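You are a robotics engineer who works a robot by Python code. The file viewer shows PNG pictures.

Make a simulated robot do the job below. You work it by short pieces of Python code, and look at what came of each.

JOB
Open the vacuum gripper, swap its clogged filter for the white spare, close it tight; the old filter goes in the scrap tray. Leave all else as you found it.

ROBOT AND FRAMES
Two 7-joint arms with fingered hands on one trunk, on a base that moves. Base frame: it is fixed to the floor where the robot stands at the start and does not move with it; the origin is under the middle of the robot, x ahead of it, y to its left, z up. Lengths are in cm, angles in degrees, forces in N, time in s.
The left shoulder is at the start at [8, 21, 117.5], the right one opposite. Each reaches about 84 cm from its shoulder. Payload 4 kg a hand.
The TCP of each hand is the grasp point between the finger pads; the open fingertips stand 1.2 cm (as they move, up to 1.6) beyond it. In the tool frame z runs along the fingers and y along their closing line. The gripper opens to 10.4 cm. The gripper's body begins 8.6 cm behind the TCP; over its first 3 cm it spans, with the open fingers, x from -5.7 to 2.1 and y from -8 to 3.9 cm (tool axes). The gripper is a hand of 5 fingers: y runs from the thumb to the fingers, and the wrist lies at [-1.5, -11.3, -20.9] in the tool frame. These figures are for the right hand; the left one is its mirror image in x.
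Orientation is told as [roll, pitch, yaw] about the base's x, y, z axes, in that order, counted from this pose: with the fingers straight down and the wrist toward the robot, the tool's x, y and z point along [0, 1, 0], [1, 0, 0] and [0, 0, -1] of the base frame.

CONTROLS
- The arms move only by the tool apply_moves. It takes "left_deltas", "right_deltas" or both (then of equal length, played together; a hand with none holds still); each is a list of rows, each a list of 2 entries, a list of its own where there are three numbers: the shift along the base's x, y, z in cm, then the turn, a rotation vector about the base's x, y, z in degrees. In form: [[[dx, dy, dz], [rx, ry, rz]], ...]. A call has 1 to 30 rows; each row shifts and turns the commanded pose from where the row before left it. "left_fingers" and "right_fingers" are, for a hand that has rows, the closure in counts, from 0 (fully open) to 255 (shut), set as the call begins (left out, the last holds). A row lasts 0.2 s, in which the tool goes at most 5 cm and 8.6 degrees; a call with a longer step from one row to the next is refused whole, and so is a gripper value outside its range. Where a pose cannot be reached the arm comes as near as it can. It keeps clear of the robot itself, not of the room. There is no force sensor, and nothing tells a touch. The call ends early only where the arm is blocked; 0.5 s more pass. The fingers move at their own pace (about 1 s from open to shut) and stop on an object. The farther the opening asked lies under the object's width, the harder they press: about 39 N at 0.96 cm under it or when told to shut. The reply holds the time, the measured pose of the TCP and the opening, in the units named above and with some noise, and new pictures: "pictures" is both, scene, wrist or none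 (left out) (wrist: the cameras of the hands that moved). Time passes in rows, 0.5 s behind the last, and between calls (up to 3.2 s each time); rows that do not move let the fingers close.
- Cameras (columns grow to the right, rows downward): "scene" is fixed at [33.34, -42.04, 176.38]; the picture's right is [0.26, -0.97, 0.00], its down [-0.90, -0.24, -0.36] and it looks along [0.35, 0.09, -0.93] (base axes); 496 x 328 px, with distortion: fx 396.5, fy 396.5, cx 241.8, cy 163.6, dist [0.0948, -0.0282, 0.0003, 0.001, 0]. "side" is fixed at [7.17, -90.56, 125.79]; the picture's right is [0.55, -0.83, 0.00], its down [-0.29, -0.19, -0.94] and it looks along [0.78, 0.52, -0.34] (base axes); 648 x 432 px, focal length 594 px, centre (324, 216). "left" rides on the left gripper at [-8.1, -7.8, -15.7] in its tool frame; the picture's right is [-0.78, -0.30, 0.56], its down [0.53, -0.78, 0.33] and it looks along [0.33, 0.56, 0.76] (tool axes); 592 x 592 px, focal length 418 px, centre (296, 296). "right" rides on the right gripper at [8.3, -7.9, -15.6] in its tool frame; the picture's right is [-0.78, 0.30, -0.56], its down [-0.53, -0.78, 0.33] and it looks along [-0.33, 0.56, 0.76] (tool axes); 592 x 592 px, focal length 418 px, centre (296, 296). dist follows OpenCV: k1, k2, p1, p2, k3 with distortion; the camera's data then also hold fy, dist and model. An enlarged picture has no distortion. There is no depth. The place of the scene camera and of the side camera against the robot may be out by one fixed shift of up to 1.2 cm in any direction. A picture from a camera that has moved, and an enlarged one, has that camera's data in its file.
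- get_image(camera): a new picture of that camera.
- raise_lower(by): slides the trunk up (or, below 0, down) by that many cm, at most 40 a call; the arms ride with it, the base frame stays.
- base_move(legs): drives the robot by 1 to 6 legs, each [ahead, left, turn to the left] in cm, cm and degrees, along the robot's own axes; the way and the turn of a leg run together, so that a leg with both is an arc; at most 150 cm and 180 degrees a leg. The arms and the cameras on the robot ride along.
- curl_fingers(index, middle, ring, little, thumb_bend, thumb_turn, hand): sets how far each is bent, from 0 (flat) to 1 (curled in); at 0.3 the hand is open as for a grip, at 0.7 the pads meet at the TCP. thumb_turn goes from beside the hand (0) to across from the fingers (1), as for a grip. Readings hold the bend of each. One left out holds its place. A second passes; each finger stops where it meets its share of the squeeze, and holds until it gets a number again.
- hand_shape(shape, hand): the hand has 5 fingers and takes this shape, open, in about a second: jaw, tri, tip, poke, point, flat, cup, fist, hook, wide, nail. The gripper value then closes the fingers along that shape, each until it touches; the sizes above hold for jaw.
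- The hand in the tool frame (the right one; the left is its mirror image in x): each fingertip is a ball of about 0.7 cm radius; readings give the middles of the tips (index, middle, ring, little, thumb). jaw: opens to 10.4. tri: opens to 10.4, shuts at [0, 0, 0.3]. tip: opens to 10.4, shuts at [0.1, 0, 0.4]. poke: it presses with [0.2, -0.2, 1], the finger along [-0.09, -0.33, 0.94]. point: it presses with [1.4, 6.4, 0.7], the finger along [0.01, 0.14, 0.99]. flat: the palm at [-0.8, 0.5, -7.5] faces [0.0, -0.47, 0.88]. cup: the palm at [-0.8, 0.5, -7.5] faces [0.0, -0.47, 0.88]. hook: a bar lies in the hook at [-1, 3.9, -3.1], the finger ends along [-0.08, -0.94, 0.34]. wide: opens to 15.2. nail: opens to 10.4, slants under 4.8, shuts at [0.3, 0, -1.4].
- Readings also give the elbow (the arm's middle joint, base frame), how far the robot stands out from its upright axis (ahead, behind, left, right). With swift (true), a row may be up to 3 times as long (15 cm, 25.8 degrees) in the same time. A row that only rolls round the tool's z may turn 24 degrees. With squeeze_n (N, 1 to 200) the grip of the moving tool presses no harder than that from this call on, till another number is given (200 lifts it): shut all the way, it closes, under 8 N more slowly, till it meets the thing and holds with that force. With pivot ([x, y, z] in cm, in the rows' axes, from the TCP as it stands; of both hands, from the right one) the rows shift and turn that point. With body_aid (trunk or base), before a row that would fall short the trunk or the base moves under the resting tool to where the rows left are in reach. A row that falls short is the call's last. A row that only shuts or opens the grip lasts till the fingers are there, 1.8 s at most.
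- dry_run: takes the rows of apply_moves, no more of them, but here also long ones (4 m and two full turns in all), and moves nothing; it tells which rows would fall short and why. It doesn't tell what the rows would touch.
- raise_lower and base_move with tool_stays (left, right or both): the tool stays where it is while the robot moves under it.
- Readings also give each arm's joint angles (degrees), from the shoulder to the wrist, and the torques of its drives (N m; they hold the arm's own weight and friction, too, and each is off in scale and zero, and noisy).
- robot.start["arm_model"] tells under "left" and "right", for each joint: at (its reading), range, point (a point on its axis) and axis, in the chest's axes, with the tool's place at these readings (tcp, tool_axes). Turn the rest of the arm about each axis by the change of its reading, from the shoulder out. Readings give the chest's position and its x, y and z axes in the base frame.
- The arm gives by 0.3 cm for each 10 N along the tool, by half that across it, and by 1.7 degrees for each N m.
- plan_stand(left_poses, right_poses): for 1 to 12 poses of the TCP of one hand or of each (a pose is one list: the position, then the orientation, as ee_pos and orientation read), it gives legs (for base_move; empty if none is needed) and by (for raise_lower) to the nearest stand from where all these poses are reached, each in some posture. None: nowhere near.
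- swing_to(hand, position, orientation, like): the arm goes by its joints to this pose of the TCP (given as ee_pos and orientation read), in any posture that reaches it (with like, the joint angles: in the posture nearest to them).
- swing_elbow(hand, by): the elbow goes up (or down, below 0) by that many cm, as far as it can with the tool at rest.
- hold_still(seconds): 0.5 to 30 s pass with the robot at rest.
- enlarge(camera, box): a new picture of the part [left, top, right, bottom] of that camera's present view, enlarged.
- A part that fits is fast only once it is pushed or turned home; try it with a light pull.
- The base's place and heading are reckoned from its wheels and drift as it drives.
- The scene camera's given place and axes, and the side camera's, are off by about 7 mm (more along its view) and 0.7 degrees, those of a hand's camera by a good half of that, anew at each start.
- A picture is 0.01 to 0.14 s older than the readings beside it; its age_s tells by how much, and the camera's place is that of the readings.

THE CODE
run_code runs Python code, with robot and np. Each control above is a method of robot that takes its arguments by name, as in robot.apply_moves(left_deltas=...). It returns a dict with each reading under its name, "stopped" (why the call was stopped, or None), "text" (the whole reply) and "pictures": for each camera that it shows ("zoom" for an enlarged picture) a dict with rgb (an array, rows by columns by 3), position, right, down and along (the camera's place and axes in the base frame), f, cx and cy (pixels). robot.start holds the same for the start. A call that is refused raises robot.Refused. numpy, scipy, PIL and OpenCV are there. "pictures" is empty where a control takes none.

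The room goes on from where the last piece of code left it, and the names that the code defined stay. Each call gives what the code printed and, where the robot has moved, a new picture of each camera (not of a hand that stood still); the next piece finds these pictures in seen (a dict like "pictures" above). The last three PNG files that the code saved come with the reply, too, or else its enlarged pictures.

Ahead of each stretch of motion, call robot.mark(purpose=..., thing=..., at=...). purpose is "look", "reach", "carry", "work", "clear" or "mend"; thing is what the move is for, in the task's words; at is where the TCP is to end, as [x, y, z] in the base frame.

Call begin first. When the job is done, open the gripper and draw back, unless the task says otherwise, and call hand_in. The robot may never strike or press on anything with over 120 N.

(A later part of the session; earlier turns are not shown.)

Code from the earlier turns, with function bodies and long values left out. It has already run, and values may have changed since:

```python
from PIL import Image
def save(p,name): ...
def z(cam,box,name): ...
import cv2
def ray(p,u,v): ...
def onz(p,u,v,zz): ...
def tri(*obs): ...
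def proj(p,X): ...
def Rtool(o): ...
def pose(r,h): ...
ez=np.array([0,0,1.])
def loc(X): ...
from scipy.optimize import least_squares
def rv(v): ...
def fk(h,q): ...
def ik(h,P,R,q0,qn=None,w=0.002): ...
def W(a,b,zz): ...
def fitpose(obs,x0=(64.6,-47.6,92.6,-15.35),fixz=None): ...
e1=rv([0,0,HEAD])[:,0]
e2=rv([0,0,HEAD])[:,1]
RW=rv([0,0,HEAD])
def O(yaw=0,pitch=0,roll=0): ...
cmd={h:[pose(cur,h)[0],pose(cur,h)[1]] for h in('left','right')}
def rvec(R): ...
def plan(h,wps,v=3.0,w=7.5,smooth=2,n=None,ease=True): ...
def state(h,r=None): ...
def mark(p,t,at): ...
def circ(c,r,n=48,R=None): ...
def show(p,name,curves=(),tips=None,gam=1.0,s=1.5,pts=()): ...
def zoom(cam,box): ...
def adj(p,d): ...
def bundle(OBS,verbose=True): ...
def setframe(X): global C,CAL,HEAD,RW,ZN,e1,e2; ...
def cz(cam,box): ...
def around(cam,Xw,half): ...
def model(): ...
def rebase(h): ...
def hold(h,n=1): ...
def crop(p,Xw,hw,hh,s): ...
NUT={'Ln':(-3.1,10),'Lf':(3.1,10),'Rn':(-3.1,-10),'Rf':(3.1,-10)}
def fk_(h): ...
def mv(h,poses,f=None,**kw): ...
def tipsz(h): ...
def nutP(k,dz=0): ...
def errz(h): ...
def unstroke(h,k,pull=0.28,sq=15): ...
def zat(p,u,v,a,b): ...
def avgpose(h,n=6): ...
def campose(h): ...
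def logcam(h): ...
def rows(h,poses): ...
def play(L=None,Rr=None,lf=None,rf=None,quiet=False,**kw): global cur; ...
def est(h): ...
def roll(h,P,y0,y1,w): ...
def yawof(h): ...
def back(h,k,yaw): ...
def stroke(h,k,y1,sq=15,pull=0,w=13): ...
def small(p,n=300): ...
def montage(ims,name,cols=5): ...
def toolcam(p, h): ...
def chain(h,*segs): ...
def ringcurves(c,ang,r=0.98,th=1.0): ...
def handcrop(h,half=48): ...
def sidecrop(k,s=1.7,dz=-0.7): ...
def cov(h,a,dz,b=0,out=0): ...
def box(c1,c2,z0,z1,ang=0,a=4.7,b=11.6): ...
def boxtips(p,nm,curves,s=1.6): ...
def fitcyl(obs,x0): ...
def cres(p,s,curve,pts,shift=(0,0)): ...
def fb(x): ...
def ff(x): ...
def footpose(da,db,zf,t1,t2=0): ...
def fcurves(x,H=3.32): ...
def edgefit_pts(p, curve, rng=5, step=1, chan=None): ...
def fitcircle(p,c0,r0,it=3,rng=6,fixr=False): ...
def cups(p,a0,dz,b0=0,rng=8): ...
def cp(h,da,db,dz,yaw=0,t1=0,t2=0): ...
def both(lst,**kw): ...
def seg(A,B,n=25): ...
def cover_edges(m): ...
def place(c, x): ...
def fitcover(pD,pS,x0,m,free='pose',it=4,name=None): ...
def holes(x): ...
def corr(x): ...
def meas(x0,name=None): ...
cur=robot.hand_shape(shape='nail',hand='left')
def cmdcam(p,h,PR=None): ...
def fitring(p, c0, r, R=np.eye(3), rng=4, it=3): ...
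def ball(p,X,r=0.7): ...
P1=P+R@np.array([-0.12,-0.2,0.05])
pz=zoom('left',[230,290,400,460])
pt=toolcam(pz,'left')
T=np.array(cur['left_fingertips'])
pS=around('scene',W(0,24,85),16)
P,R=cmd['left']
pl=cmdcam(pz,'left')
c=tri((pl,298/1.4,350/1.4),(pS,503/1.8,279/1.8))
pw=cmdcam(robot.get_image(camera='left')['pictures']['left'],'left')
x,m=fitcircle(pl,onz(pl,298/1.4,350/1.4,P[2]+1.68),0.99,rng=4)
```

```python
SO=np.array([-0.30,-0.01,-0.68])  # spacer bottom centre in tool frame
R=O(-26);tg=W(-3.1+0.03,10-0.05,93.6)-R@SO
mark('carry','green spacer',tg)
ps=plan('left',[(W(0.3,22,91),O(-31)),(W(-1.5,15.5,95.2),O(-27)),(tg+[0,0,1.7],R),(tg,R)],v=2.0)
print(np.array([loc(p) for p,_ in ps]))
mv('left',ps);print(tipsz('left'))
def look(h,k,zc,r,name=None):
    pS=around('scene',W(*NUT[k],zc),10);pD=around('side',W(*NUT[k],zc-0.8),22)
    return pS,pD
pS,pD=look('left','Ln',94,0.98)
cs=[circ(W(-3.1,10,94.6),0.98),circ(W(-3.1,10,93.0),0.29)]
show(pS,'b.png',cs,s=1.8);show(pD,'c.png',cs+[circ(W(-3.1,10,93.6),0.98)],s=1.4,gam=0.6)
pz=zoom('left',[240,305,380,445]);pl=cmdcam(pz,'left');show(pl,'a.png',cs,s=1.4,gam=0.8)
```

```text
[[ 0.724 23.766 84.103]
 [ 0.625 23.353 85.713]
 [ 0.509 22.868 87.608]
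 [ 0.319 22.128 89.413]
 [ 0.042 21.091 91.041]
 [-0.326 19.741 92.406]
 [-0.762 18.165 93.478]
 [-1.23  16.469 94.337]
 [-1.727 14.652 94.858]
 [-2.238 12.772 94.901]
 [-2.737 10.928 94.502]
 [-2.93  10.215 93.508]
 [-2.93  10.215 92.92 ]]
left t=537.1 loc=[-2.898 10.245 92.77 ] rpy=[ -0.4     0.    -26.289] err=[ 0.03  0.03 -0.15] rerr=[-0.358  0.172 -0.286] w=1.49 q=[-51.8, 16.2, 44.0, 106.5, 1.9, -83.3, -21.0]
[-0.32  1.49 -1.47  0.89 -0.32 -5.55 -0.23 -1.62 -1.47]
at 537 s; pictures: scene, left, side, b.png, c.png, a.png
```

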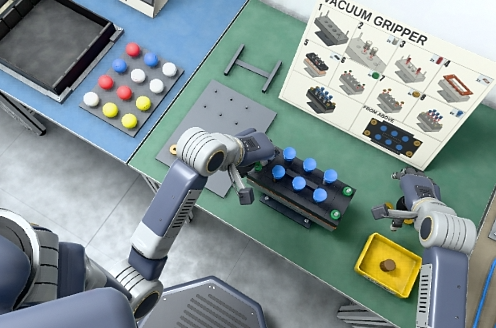

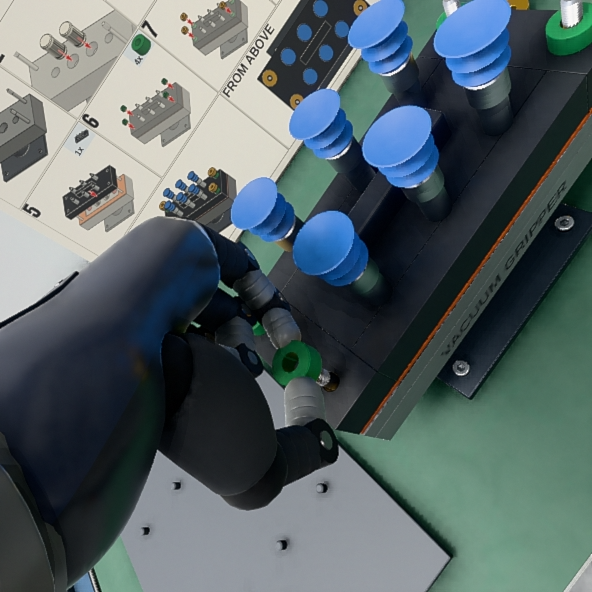

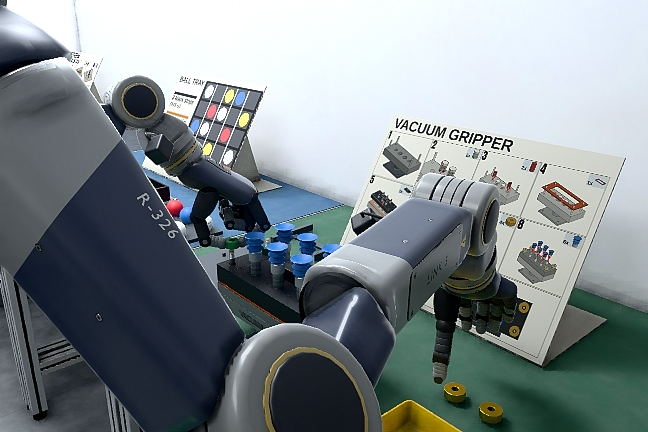

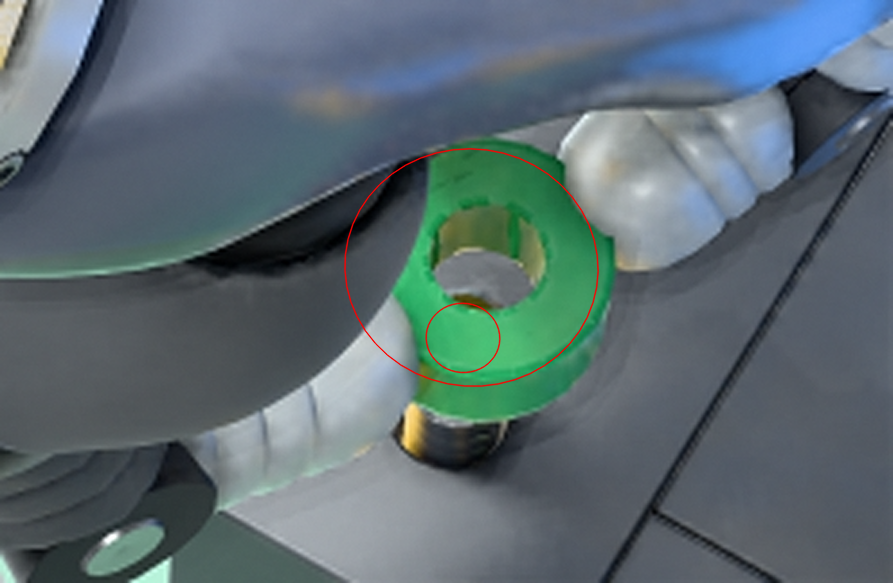

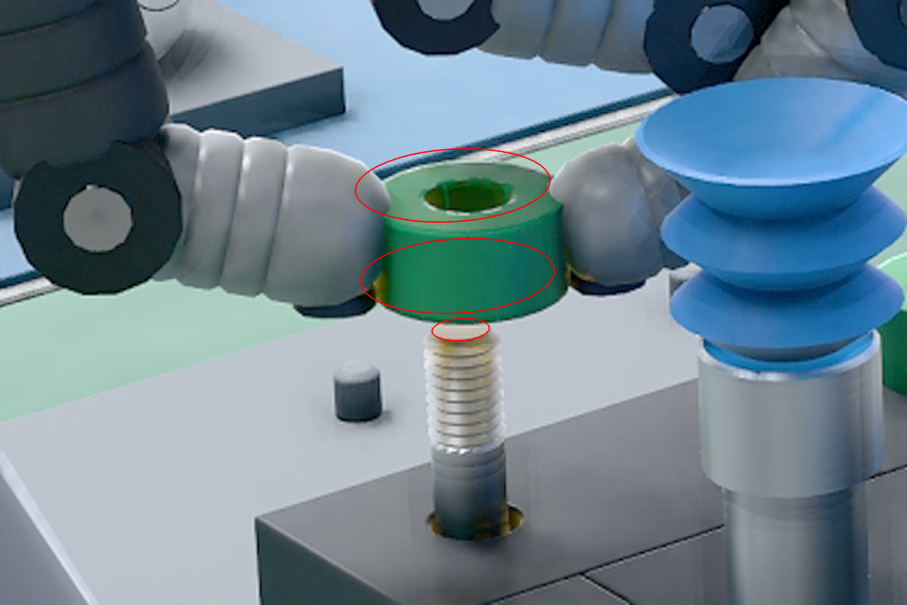

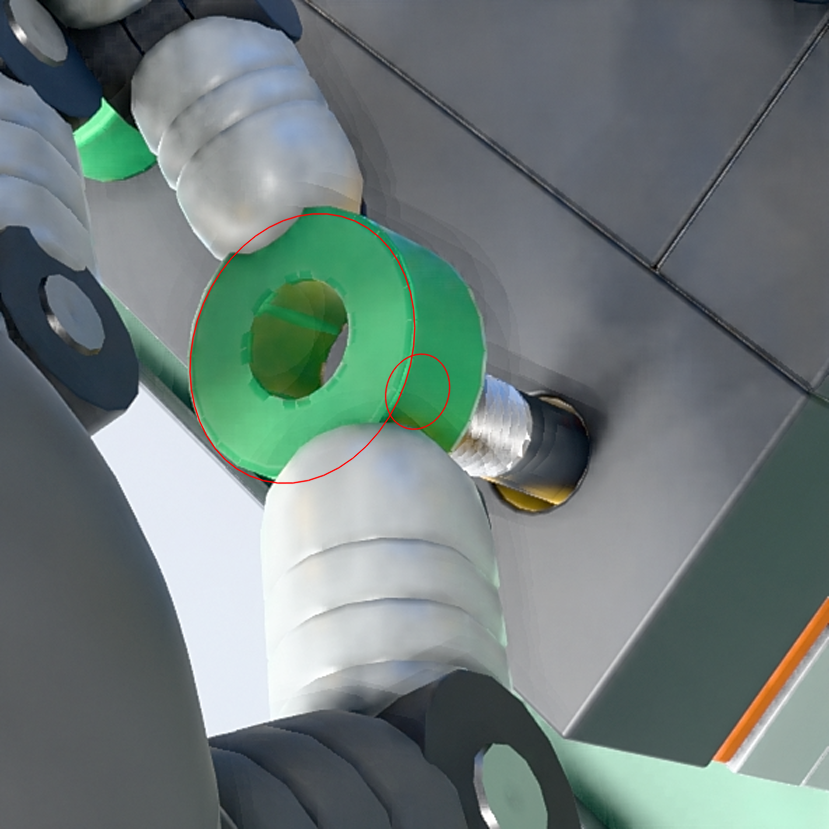

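```python
X,e=tri((pS,(489+.5)/1.8-.5,(257+.5)/1.8-.5),(pD,(468+.5)/1.4-.5,(196+.5)/1.4-.5));print(loc(X),e)
print('stud side',loc(onz(pD,463/1.4,331/1.4,93.0)))
# stud foot hole in the cover
print('hole side',loc(onz(pD,475/1.4,520/1.4,90.84)))
for p in (pD,pS,pl):
    u=proj(p,np.array([W(-3.1,10,93),W(-3.0,10,93),W(-3.1,10.1,93),W(-3.1,10,93.1)]));print(u[0],u[1:]-u[0])
```

```text
[-2.924  9.955 94.442] [0.02, 0.02]
stud side [-3.115  9.92  93.   ]
hole side [-3.06   9.976 90.84 ]
[328.605 234.879] [[ 5.914 -1.808]
 [-3.82  -2.1  ]
 [-0.35  -6.411]]
[256.714 187.189] [[ 3.532 -5.689]
 [-6.109 -3.408]
 [ 0.291 -2.419]]
[297.606 279.116] [[-5.831 -5.305]
 [-5.282  7.565]
 [-4.955 -1.905]]
at 537 s; pictures: none, as the robot has not moved
```

```python
P,R=cmd['left'];P1=P-0.12*e1+0.08*e2-0.3*ez
mv('left',[(P1,R),(P1,R)])
def trip(pS,pD,a,b,s1=1.8,s2=1.4):
    X,e=tri((pS,(a[0]+.5)/s1-.5,(a[1]+.5)/s1-.5),(pD,(b[0]+.5)/s2-.5,(b[1]+.5)/s2-.5));return loc(X),e
pS,pD=look('left','Ln',94,0.98)
cs=[circ(W(-3.05,10.04,94.14),0.98),circ(W(-3.05,10.04,94.14),0.45)]
show(pS,'b.png',cs,s=1.8);show(pD,'c.png',cs+[circ(W(-3.05,10.04,93.14),0.98)],s=1.4,gam=0.6)
```

```text
left t=537.6 loc=[-3.01 10.39 92.59] rpy=[ -0.4     0.    -26.289] err=[ 0.033  0.093 -0.03 ] rerr=[-0.358  0.172 -0.286] w=1.49 q=[-51.9, 15.4, 44.1, 106.6, 2.4, -82.8, -20.9]
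at 538 s; pictures: scene, side, b.png, c.png
```

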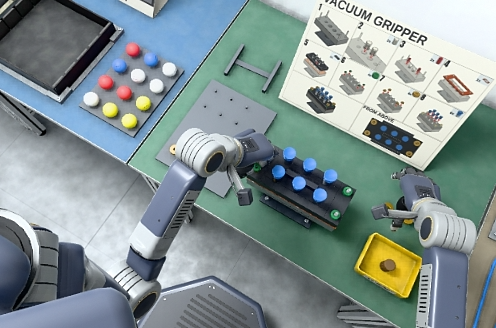

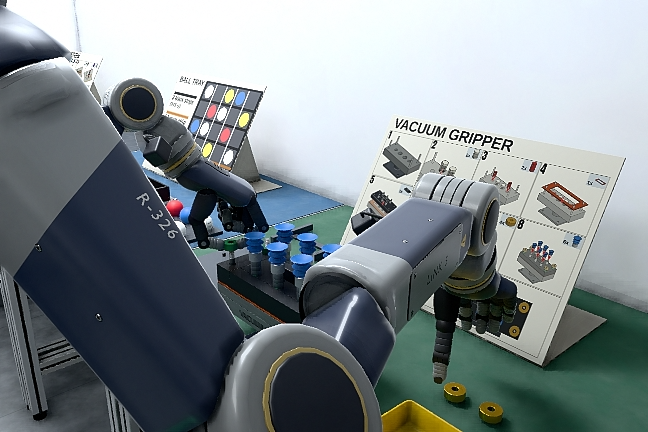

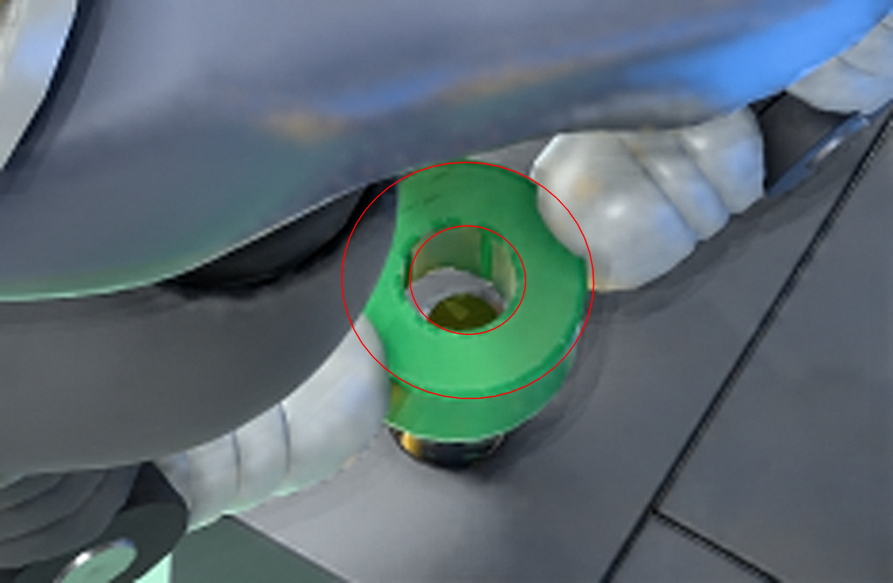

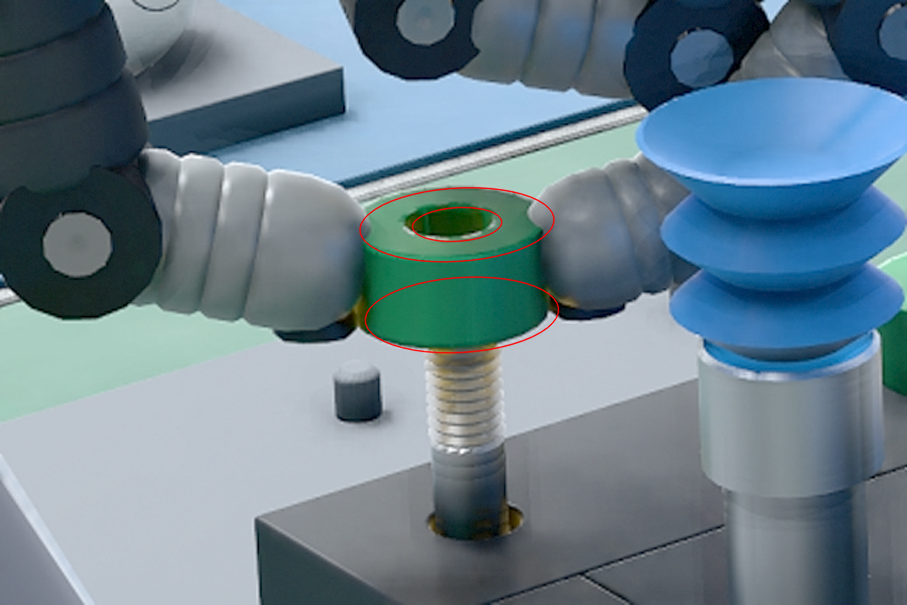

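```python
P,R=cmd['left'];P1=P+0.04*e1-0.03*e2
mark('carry','green spacer',P1-1.8*ez)
mv('left',[(P1-z*ez,R) for z in (0.2,0.45,0.8,1.2)]);print(tipsz('left'))
pS,pD=look('left','Ln',93,0.98)
cs=[circ(W(-3.05,10.04,92.94),0.98),circ(W(-3.05,10.04,92.94),0.45)]
show(pS,'b.png',cs,s=1.8);show(pD,'c.png',cs+[circ(W(-3.05,10.04,91.94),0.98)],s=1.4,gam=0.6)
```

```text
left t=538.9 loc=[-2.861 10.338 91.35 ] rpy=[ -0.3     0.    -26.289] err=[ 0.143  0.071 -0.07 ] rerr=[-0.268  0.128 -0.286] w=1.49 q=[-52.1, 14.0, 44.2, 105.2, 3.3, -80.3, -20.6]
[-0.32  1.49 -1.47  0.89 -0.32 -5.55 -0.23 -1.62 -1.47]
at 539 s; pictures: scene, left, side, b.png, c.png
```

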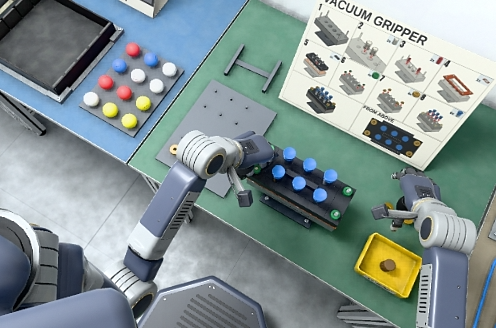

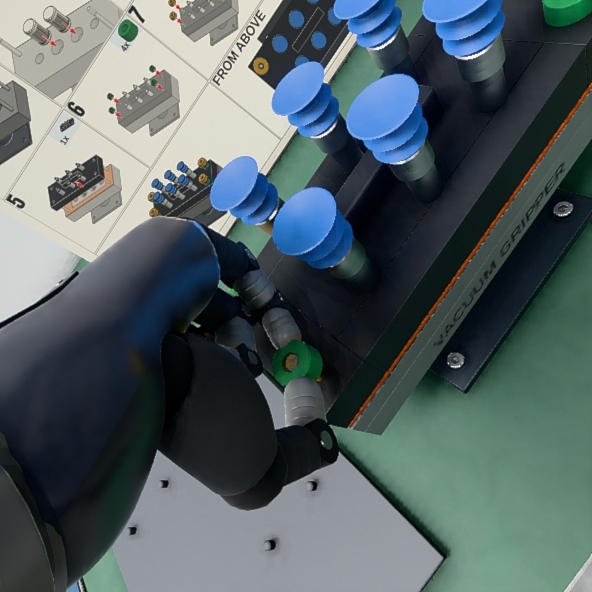

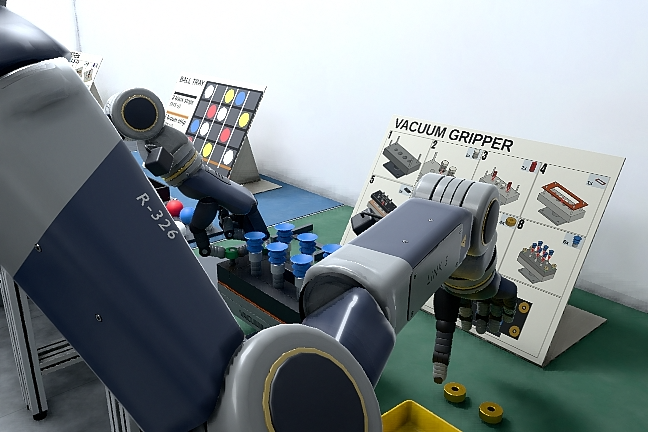

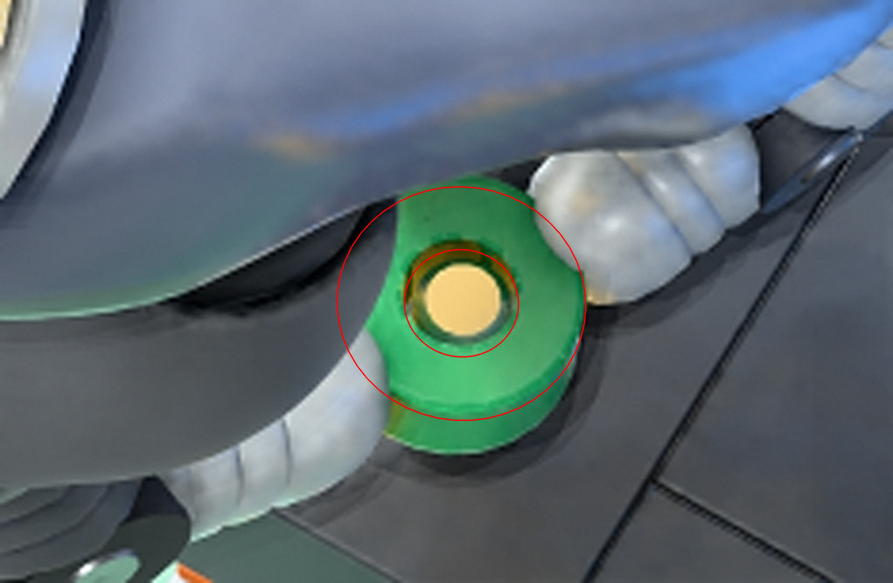

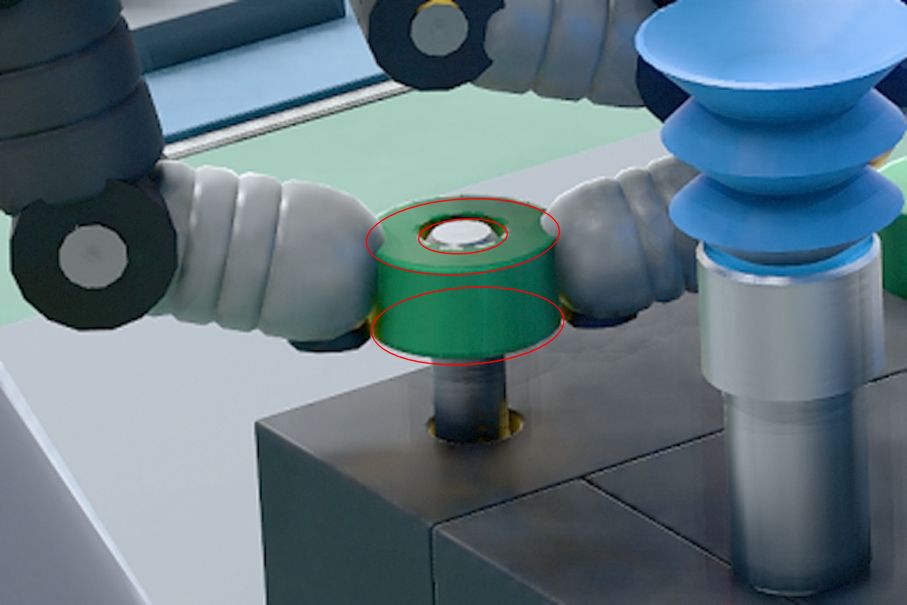

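```python
P,R=cmd['left']
mv('left',[(P-z*ez,R) for z in (0.45,0.85)],quiet=True)
P,R=cmd['left'];mark('clear','green spacer',P+4*ez)
mv('left',hold('left',2),165);print(tipsz('left'))
pD=around('side',W(-3.1,10,92),22);show(pD,'c.png',[circ(W(-3.05,10.04,91.84),0.98)],s=1.4,gam=0.6)
```

```text
left t=541.2 loc=[-2.967 10.381 90.51 ] rpy=[ -0.5    -0.1   -26.189] err=[ 0.037  0.115 -0.06 ] rerr=[-0.492  0.125 -0.186] w=3.61 q=[-52.5, 12.7, 44.1, 104.4, 3.8, -78.5, -20.1]
[-0.15  2.51 -1.37  0.91 -0.48 -4.74 -0.15 -2.58 -1.45]
at 541 s; pictures: scene, left, side, c.png
```

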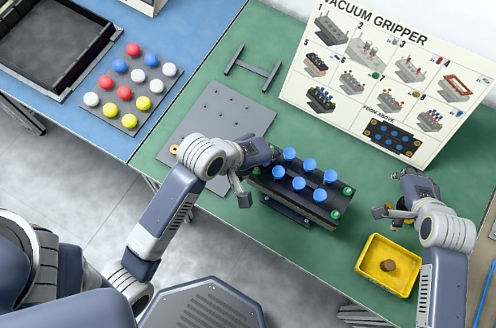

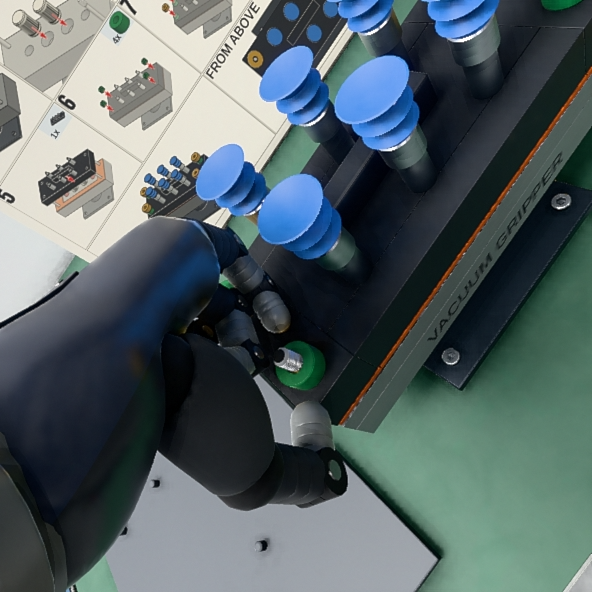

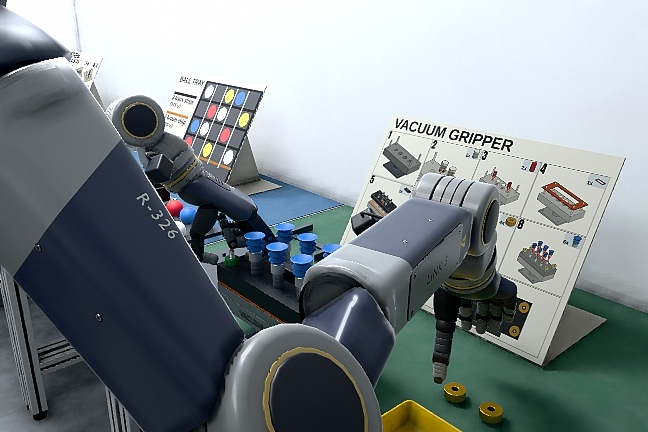

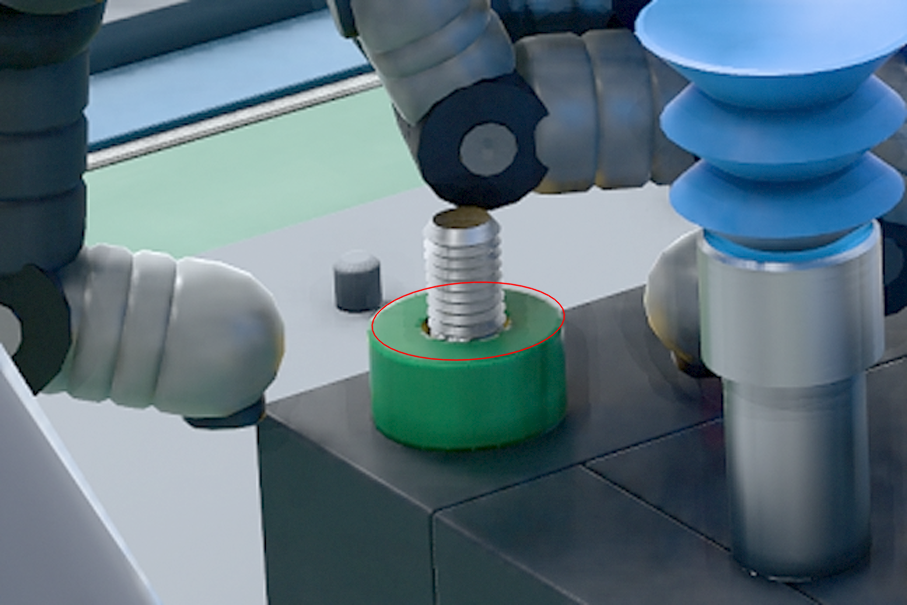

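```python
P,R=cmd['left']
mark('reach','nut',W(-5.65,27.45,86))
ps=plan('left',[(P+4.8*ez,R),(W(-4.6,21,94),O(-8)),(W(-5.65,27.45,86),O(5))],v=3.0)
print(np.array([loc(p) for p,_ in ps]))
mv('left',ps)
cur=robot.hand_shape(shape='tri',hand='left')
pz=zoom('left',[270,310,420,460]);pl=cmdcam(pz,'left')
x,m=fitcircle(pl,W(-5.65,27.4,82.08),1.31,rng=7);print(x,m)
show(pl,'a.png',[circ(W(x[0],x[1],82.08),x[2])],s=1.4,gam=1.2)
```

```text
[[-3.004 10.266 91.883]
 [-3.082 10.789 94.227]
 [-3.485 13.503 94.859]
 [-3.912 16.372 94.591]
 [-4.331 19.16  93.869]
 [-4.721 21.691 92.501]
 [-5.057 23.806 90.52 ]
 [-5.353 25.628 88.26 ]
 [-5.561 26.903 86.678]
 [-5.65  27.45  86.   ]]
left t=543.9 loc=[-5.646 27.515 86.03 ] rpy=[-0.3    0.2    4.811] err=[-0.     0.063  0.03 ] rerr=[-0.313  0.17  -0.185] w=3.62 q=[-46.4, -6.3, 52.1, 108.2, 5.5, -67.3, 0.0]
[-5.602 27.58   1.313] 0.816003812184706
at 545 s; pictures: scene, left, side, a.png
```

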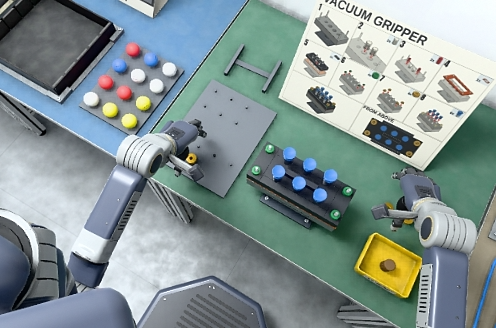

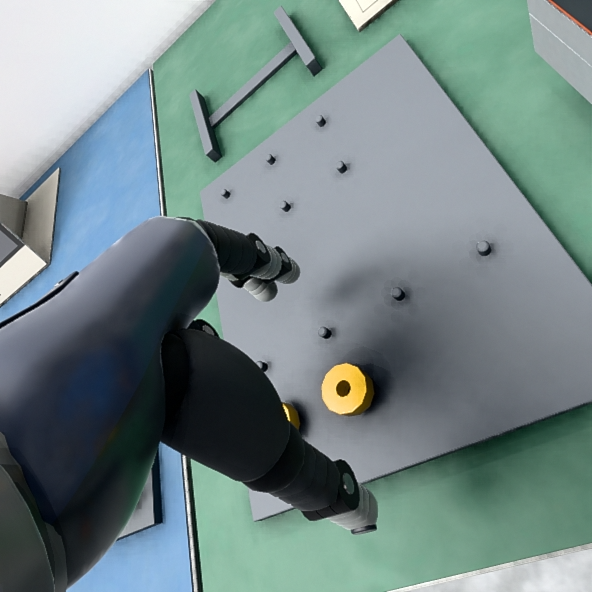

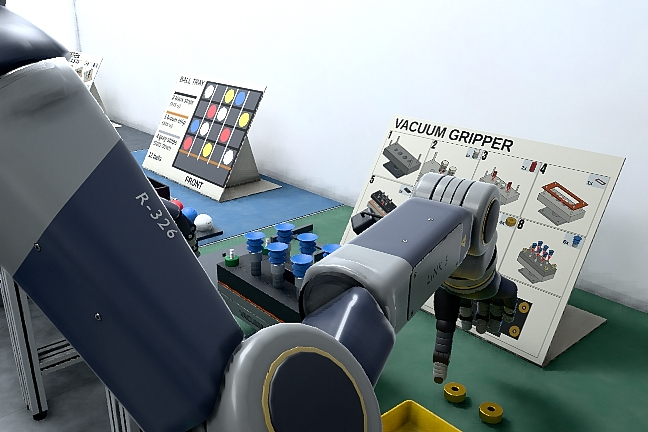

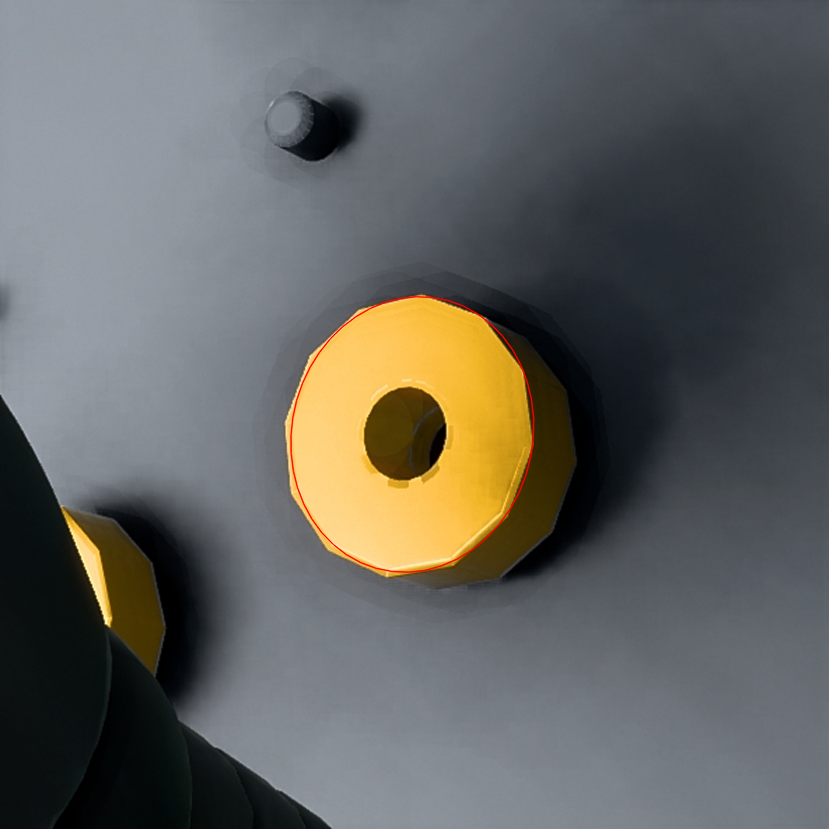

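```python
R=O(5);tg=W(-5.6,27.6,82.0)
mark('reach','nut',tg)
mv('left',[(tg+z*ez,R) for z in (3.5,2.8,2.0,1.1,0.4,0.0)],166,quiet=True)
pz=handcrop('left',60);pl=cmdcam(pz,'left')
x,m=fitcircle(pl,W(-5.6,27.6,82.08),0.44,rng=8);print(x,m,tipsz('left'))
show(pl,'a.png',[circ(W(x[0],x[1],82.08),x[2]),circ(W(x[0],x[1],82.08),1.31)],s=1.2,gam=1.0)
```

```text
[-5.651 27.542  0.402] 1.2249096815482075 [-0.8   2.53  0.38  0.88  2.36  0.38 -0.01 -2.48  0.31]
at 547 s; pictures: scene, left, side, a.png
```

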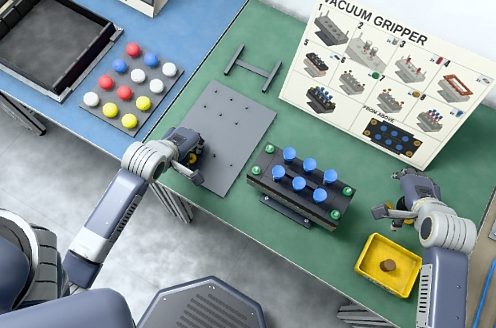

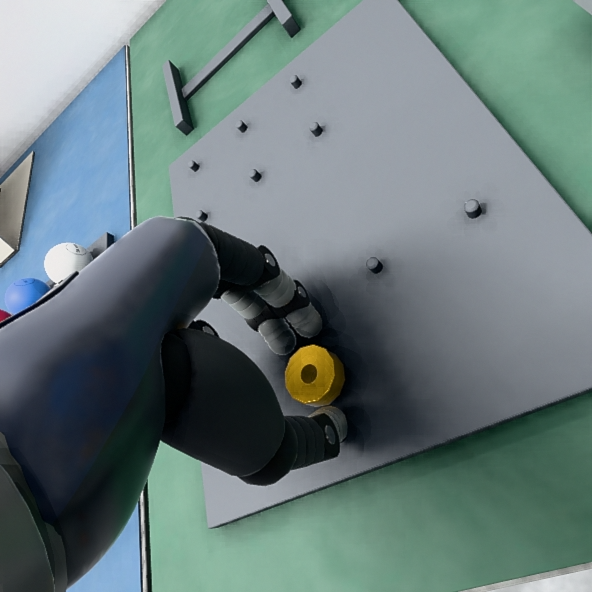

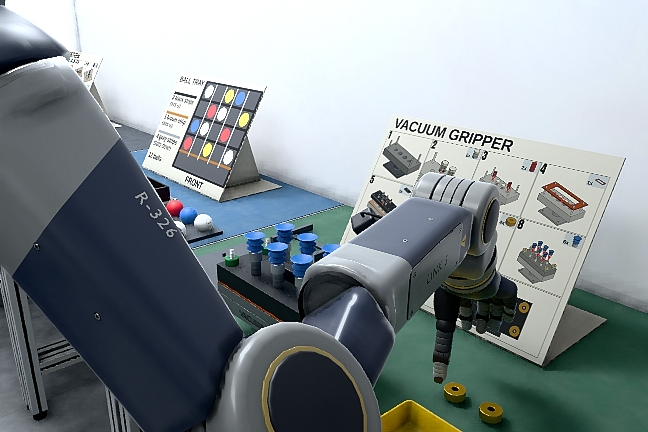

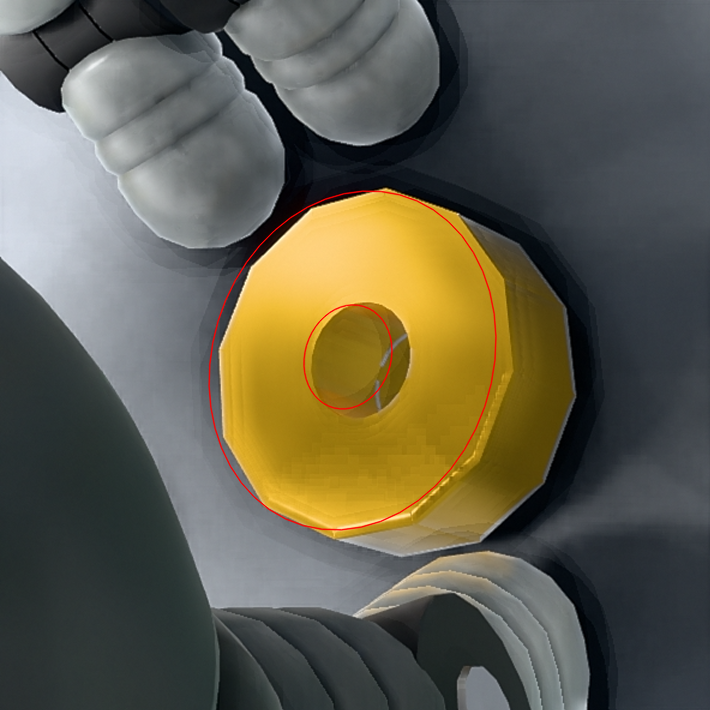

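```python
mv('left',hold('left',3),255,squeeze_n=15);print(tipsz('left'))
P,R=cmd['left']
pz0=handcrop('left',60);pt=toolcam(pz0,'left');show(pt,'d.png',[circ(np.array([0,0,-0.08]),1.31),circ(np.array([0,0,-0.08]),0.44)],s=1.2)
R1=O(-32);tg=W(3.12,9.98,94.85)
mark('carry','nut',tg)
ps=plan('left',[(P+4*ez,R),(W(-2.5,21,95.5),O(-14)),(tg+2.0*ez,R1),(tg,R1)],v=2.6)
print(np.array([loc(p) for p,_ in ps]))
mv('left',ps);print(tipsz('left'))
k='Lf';pS,pD=look('left',k,94.5,1.3)
a,b=NUT[k][0]+0.05,NUT[k][1]+0.04
cs=[circ(W(a,b,94.93),1.31),circ(W(a,b,94.93),0.44),circ(W(a,b,91.84),0.98),circ(W(a,b,93.0),0.29)]
show(pS,'b.png',cs,s=1.8);show(pD,'c.png',cs,s=1.4,gam=0.6)
pz=zoom('left',[250,310,400,460]);pl=cmdcam(pz,'left');show(pl,'a.png',cs,s=1.4,gam=0.8)
```

```text
left t=547.8 loc=[-5.49  27.776 82.13 ] rpy=[-0.3    0.3    4.811] err=[0.113 0.177 0.13 ] rerr=[-0.321  0.27  -0.185] w=1.97 q=[-49.5, -9.4, 52.8, 101.7, 6.4, -58.9, 2.4]
[-0.93  1.67  0.41  0.91  1.45  0.38  0.01 -2.08  0.3 ]
[[-5.603 27.599 83.152]
 [-5.49  27.358 85.296]
 [-5.016 26.351 87.588]
 [-4.396 25.033 89.694]
 [-3.733 23.622 91.726]
 [-2.953 21.997 93.539]
 [-2.019 20.096 94.949]
 [-0.93  17.93  95.735]
 [ 0.212 15.683 96.151]
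 [ 1.369 13.413 96.405]
 [ 2.53  11.136 96.469]
 [ 3.12   9.98  95.618]
 [ 3.12   9.98  94.85 ]]
left t=550.8 loc=[ 3.19  10.097 94.8  ] rpy=[ -0.2     0.    -32.289] err=[ 0.069  0.113 -0.05 ] rerr=[-0.169  0.102 -0.286] w=1.64 q=[-42.2, 31.5, 43.4, 93.8, -0.3, -86.2, -35.5]
[-0.93  1.67  0.41  0.9   1.36  0.29  0.03 -1.67  0.29]
at 551 s; pictures: scene, left, side, b.png, c.png, a.png
```

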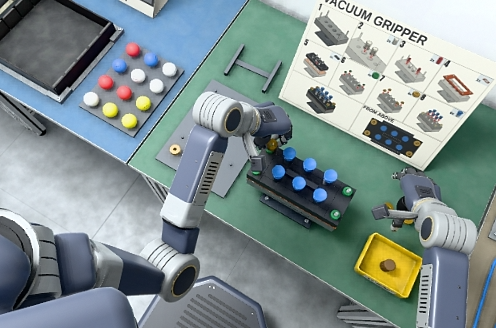

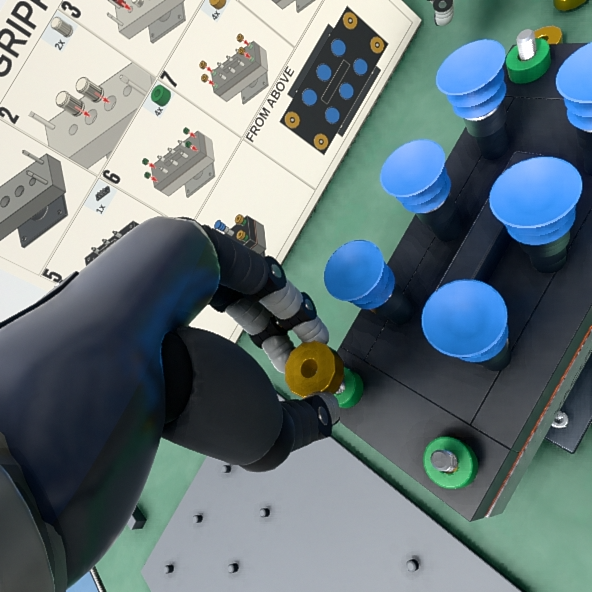

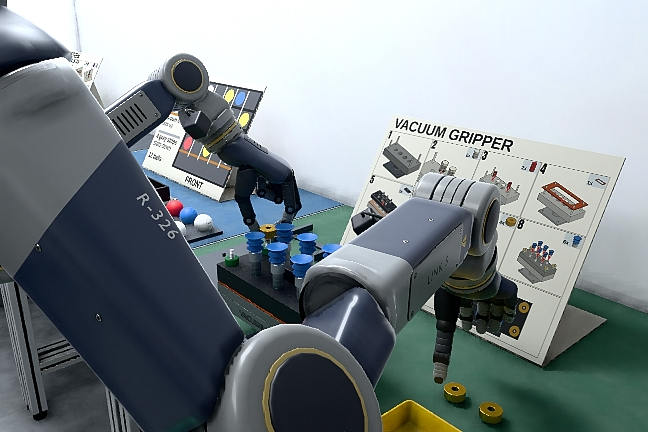

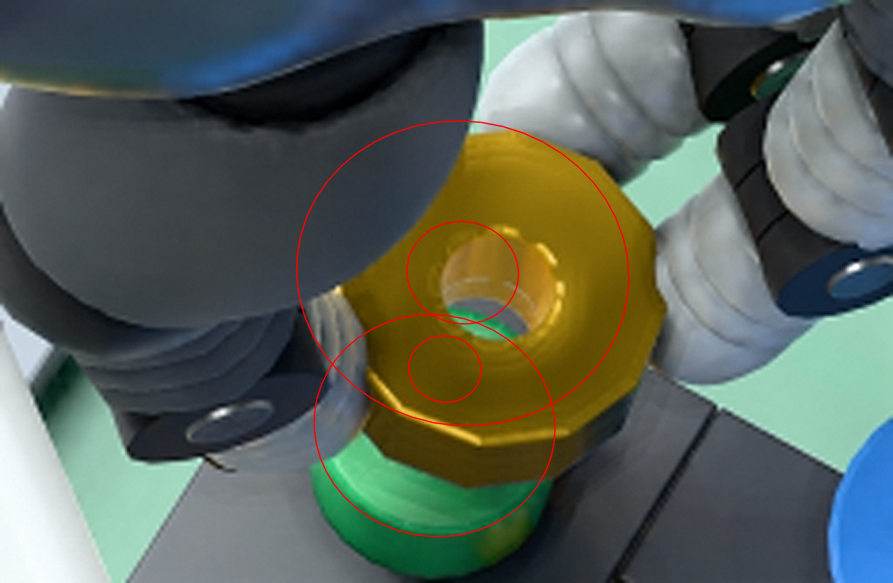

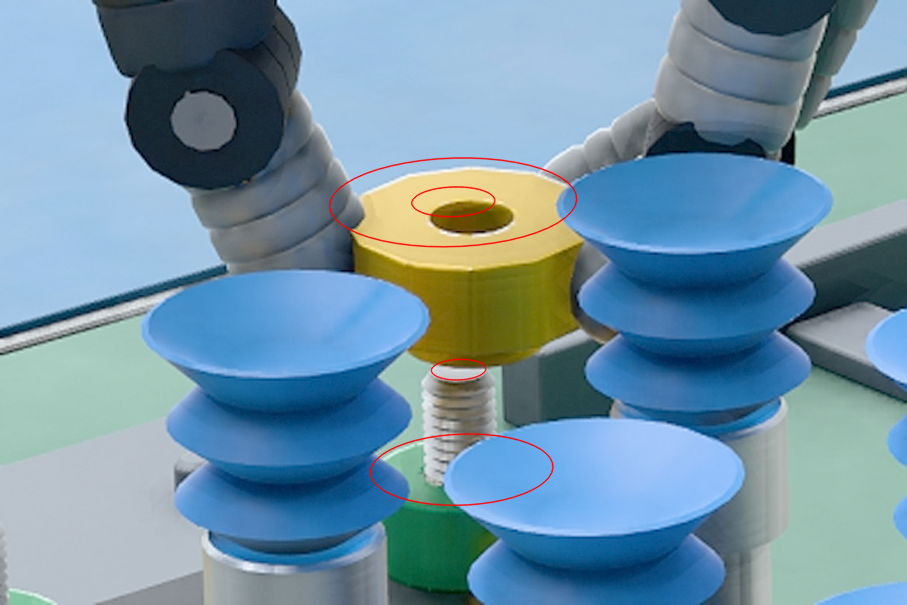

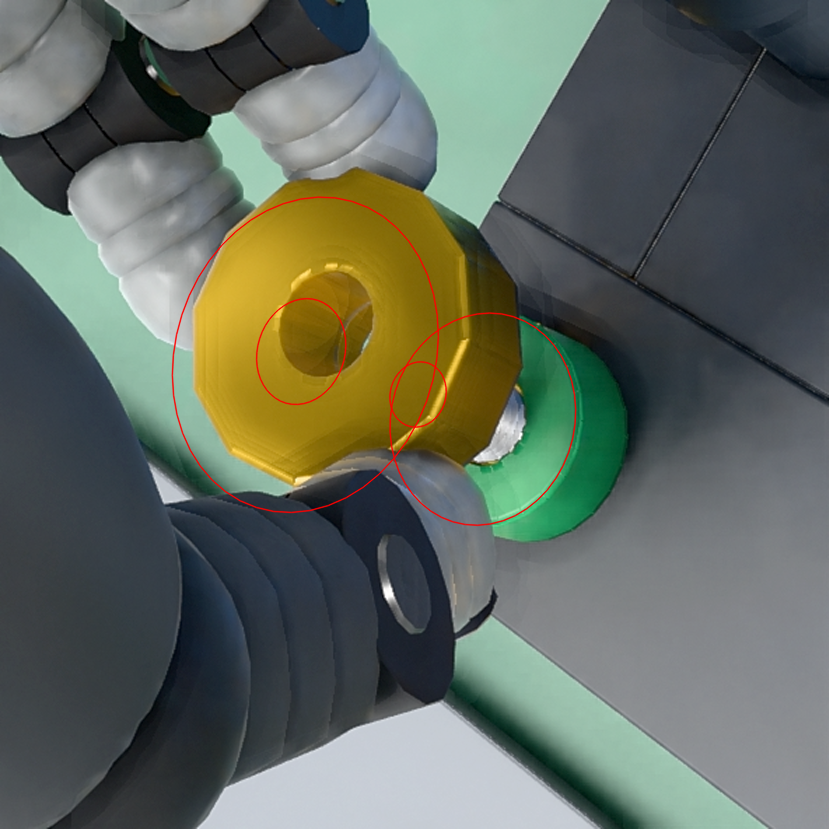

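```python
def nutmodel(x,Rn=1.345):
    # x: a,b,z(top), tilt about e1, tilt about e2, spin
    R=RW@rv([x[3],x[4],0])@rv([0,0,x[5]]);c=W(x[0],x[1],x[2])
    an=np.radians(np.arange(13)*30);V=np.stack([Rn*np.cos(an),Rn*np.sin(an),0*an],1)
    ed=[np.array([V[i]*(1-s)+V[i+1]*s for s in np.linspace(0.15,0.85,5)]) for i in range(12)]
    t=np.radians(np.arange(0,361,10));hole=np.stack([0.44*np.cos(t),0.44*np.sin(t),0*t],1)
    T=lambda X:c+X@R.T
    return [T(e) for e in ed],[T(e+[0,0,-1.0]) for e in ed],T(hole),R,c
def yellow(p):
    if '_y' not in p:
        hsv=cv2.cvtColor(np.ascontiguousarray(p['rgb']).astype('uint8'),cv2.COLOR_RGB2HSV)
        m=((hsv[...,0]>12)&(hsv[...,0]<35)&(hsv[...,1]>70)).astype('uint8');p['_y']=cv2.dilate(m,np.ones((7,7),'uint8'))
    return p['_y']
def nutcurves(x,p):
    top,bot,hole,R,c=nutmodel(x);o=[(0,i) for i in range(12)]+[(2,0)]
    for i,e in enumerate(bot):
        m=e.mean(0);n=m-(c-R[:,2]);d=p['position']-m
        if n@d/np.linalg.norm(n)/np.linalg.norm(d)>0.08: o.append((1,i))
    return o
def getc(M,key): return M[2] if key[0]==2 else M[key[0]][key[1]]
def fitnut(ps,x0,name=None,fix=None,spins=(0,7.5,15,22.5),prior=None,shift=True):
    best=None
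    for sp in spins:
        x=np.r_[x0[:5],sp,np.zeros(2)]
        for k,rng in enumerate((8,5,3,3)):
            M=nutmodel(x);data=[]
            for j,p in enumerate(ps):
                off=(x[6]*e1+x[7]*e2) if (shift and p.get('hand')) else 0
                for key in nutcurves(x,p):
                    q,n,ok,g=edgefit_pts(p,getc(M,key)+off,rng);Y=yellow(p)
                    qi=np.clip(np.round(q).astype(int),0,[Y.shape[1]-1,Y.shape[0]-1]);ok=ok&(Y[qi[:,1],qi[:,0]]>0)
                    data.append((p,key,q,n,ok))
            def f(y):
                M=nutmodel(y);r=[]
                for p,key,q,n,ok in data:
                    off=(y[6]*e1+y[7]*e2) if (shift and p.get('hand')) else 0
                    r.append((((proj(p,getc(M,key)+off)-q)*n).sum(1))[ok])
                r.append(y[6:8]*3)
                if prior is not None: r.append((y[:5]-prior[0])*prior[1])
                return np.concatenate(r)
            s=least_squares(f,x,loss='cauchy',f_scale=0.8);x=s.x
        sc=(np.abs(s.fun)<0.8).sum()
        if best is None or sc>best[0]: best=(sc,x,len(s.fun))
    sc,x,n=best;M=nutmodel(x);hub=loc(M[4]-1.4*M[3][:,2])
    print('nut',x,'inl',sc,n,'hub',hub)
    if name:
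        ims=[]
        for p in ps:
            off=(x[6]*e1+x[7]*e2) if (shift and p.get('hand')) else 0
            show(p,'t.png',[getc(M,key)+off for key in nutcurves(x,p)],s=1.0,gam=0.8);im=np.array(Image.open('t.png'))
            u,v=proj(p,M[4]-0.5*M[3][:,2]);r=np.linalg.norm(proj(p,M[4]+2.2*p['right'])-proj(p,M[4]))
            ims.append(np.array(Image.fromarray(im).crop((u-r,v-r,u+r,v+r)).resize((440,440),Image.BICUBIC)))
        Image.fromarray(np.hstack(ims)).save(name)
    return x,hub
pl['hand']=True
X,e=trip(pS,pD,(500,284),(471,217));print(X,e)
x,hub=fitnut([pS,pD,pl],np.r_[X,0,0],'a.png')
```

```text
[ 3.231  9.769 94.817] [0.04, 0.04]
nut [ 3.22   9.764 94.82   2.752 -1.99  23.723 -0.077 -0.022] inl 182 293 hub [ 3.268  9.831 93.422]
at 551 s; pictures: t.png, a.png
```

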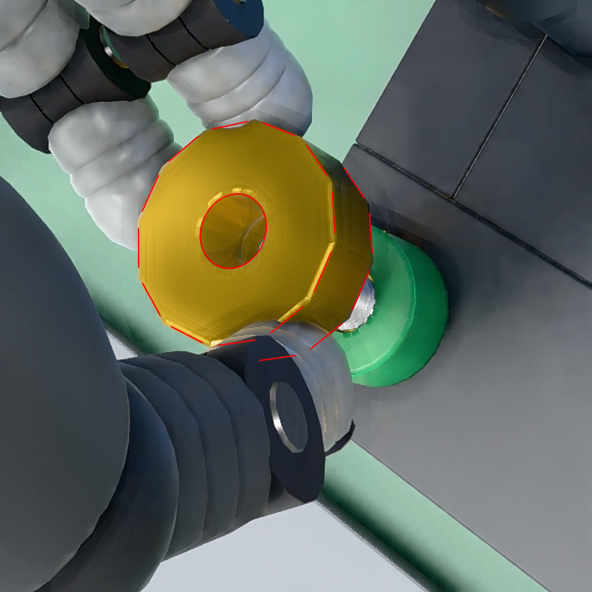

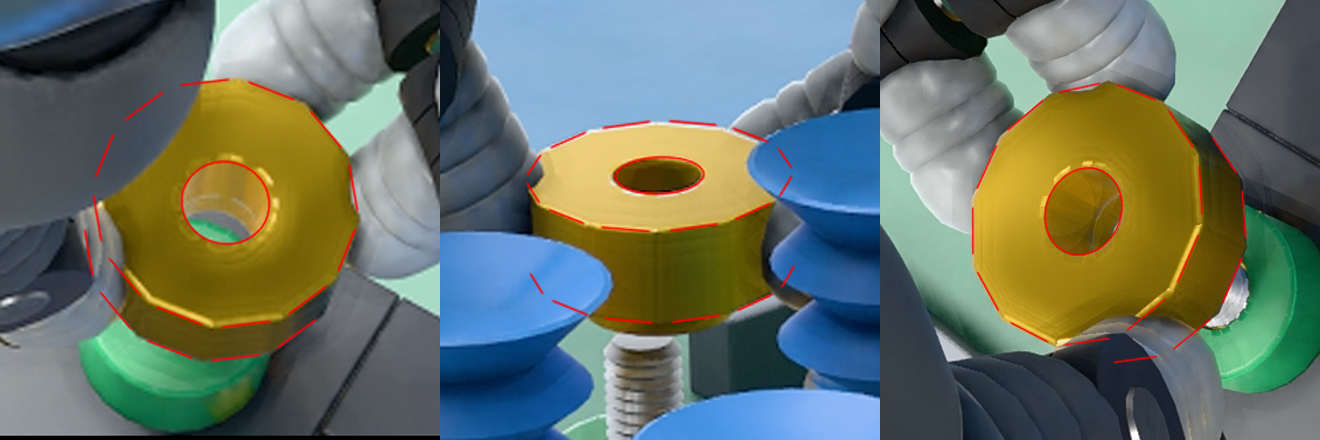

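```python
STUD={k:np.array(NUT[k])+[0.05,0.04] for k in NUT}
def align(h,k,x,hub,zhub,tilt=1.0):
    P,R=cmd[h];H=W(*hub);dR=RW@rv([-x[3]*tilt,-x[4]*tilt,0])@RW.T
    return W(*STUD[k],zhub)+dR@(P-H),dR@R
def shots(h,k,zc):
    pS,pD=look(h,k,zc,1.3)
    pz=zoom(h,[250,310,400,460] if h=='left' else [192,310,342,460]);pl=cmdcam(pz,h);pl['hand']=True
    return [pS,pD,pl]
P1,R1=align('left','Lf',x,hub,93.12)
mv('left',plan('left',[(P1,R1)],n=2))
ps=shots('left','Lf',94.2)
x,hub=fitnut(ps,np.r_[STUD['Lf'],94.52,0,0],'a.png',spins=(x[5],))
```

```text
left t=551.7 loc=[ 3.224 10.428 94.34 ] rpy=[ -3.5     0.5   -32.289] err=[ 0.169  0.162 -0.2  ] rerr=[ 0.046  0.283 -0.278] w=1.68 q=[-40.6, 32.3, 44.5, 92.4, 1.9, -87.9, -36.2]
nut [ 3.178 10.152 94.508 -1.979  1.242 21.142 -0.063 -0.052] inl 187 312 hub [ 3.147 10.104 93.109]
at 552 s; pictures: scene, left, side, t.png, a.png
```

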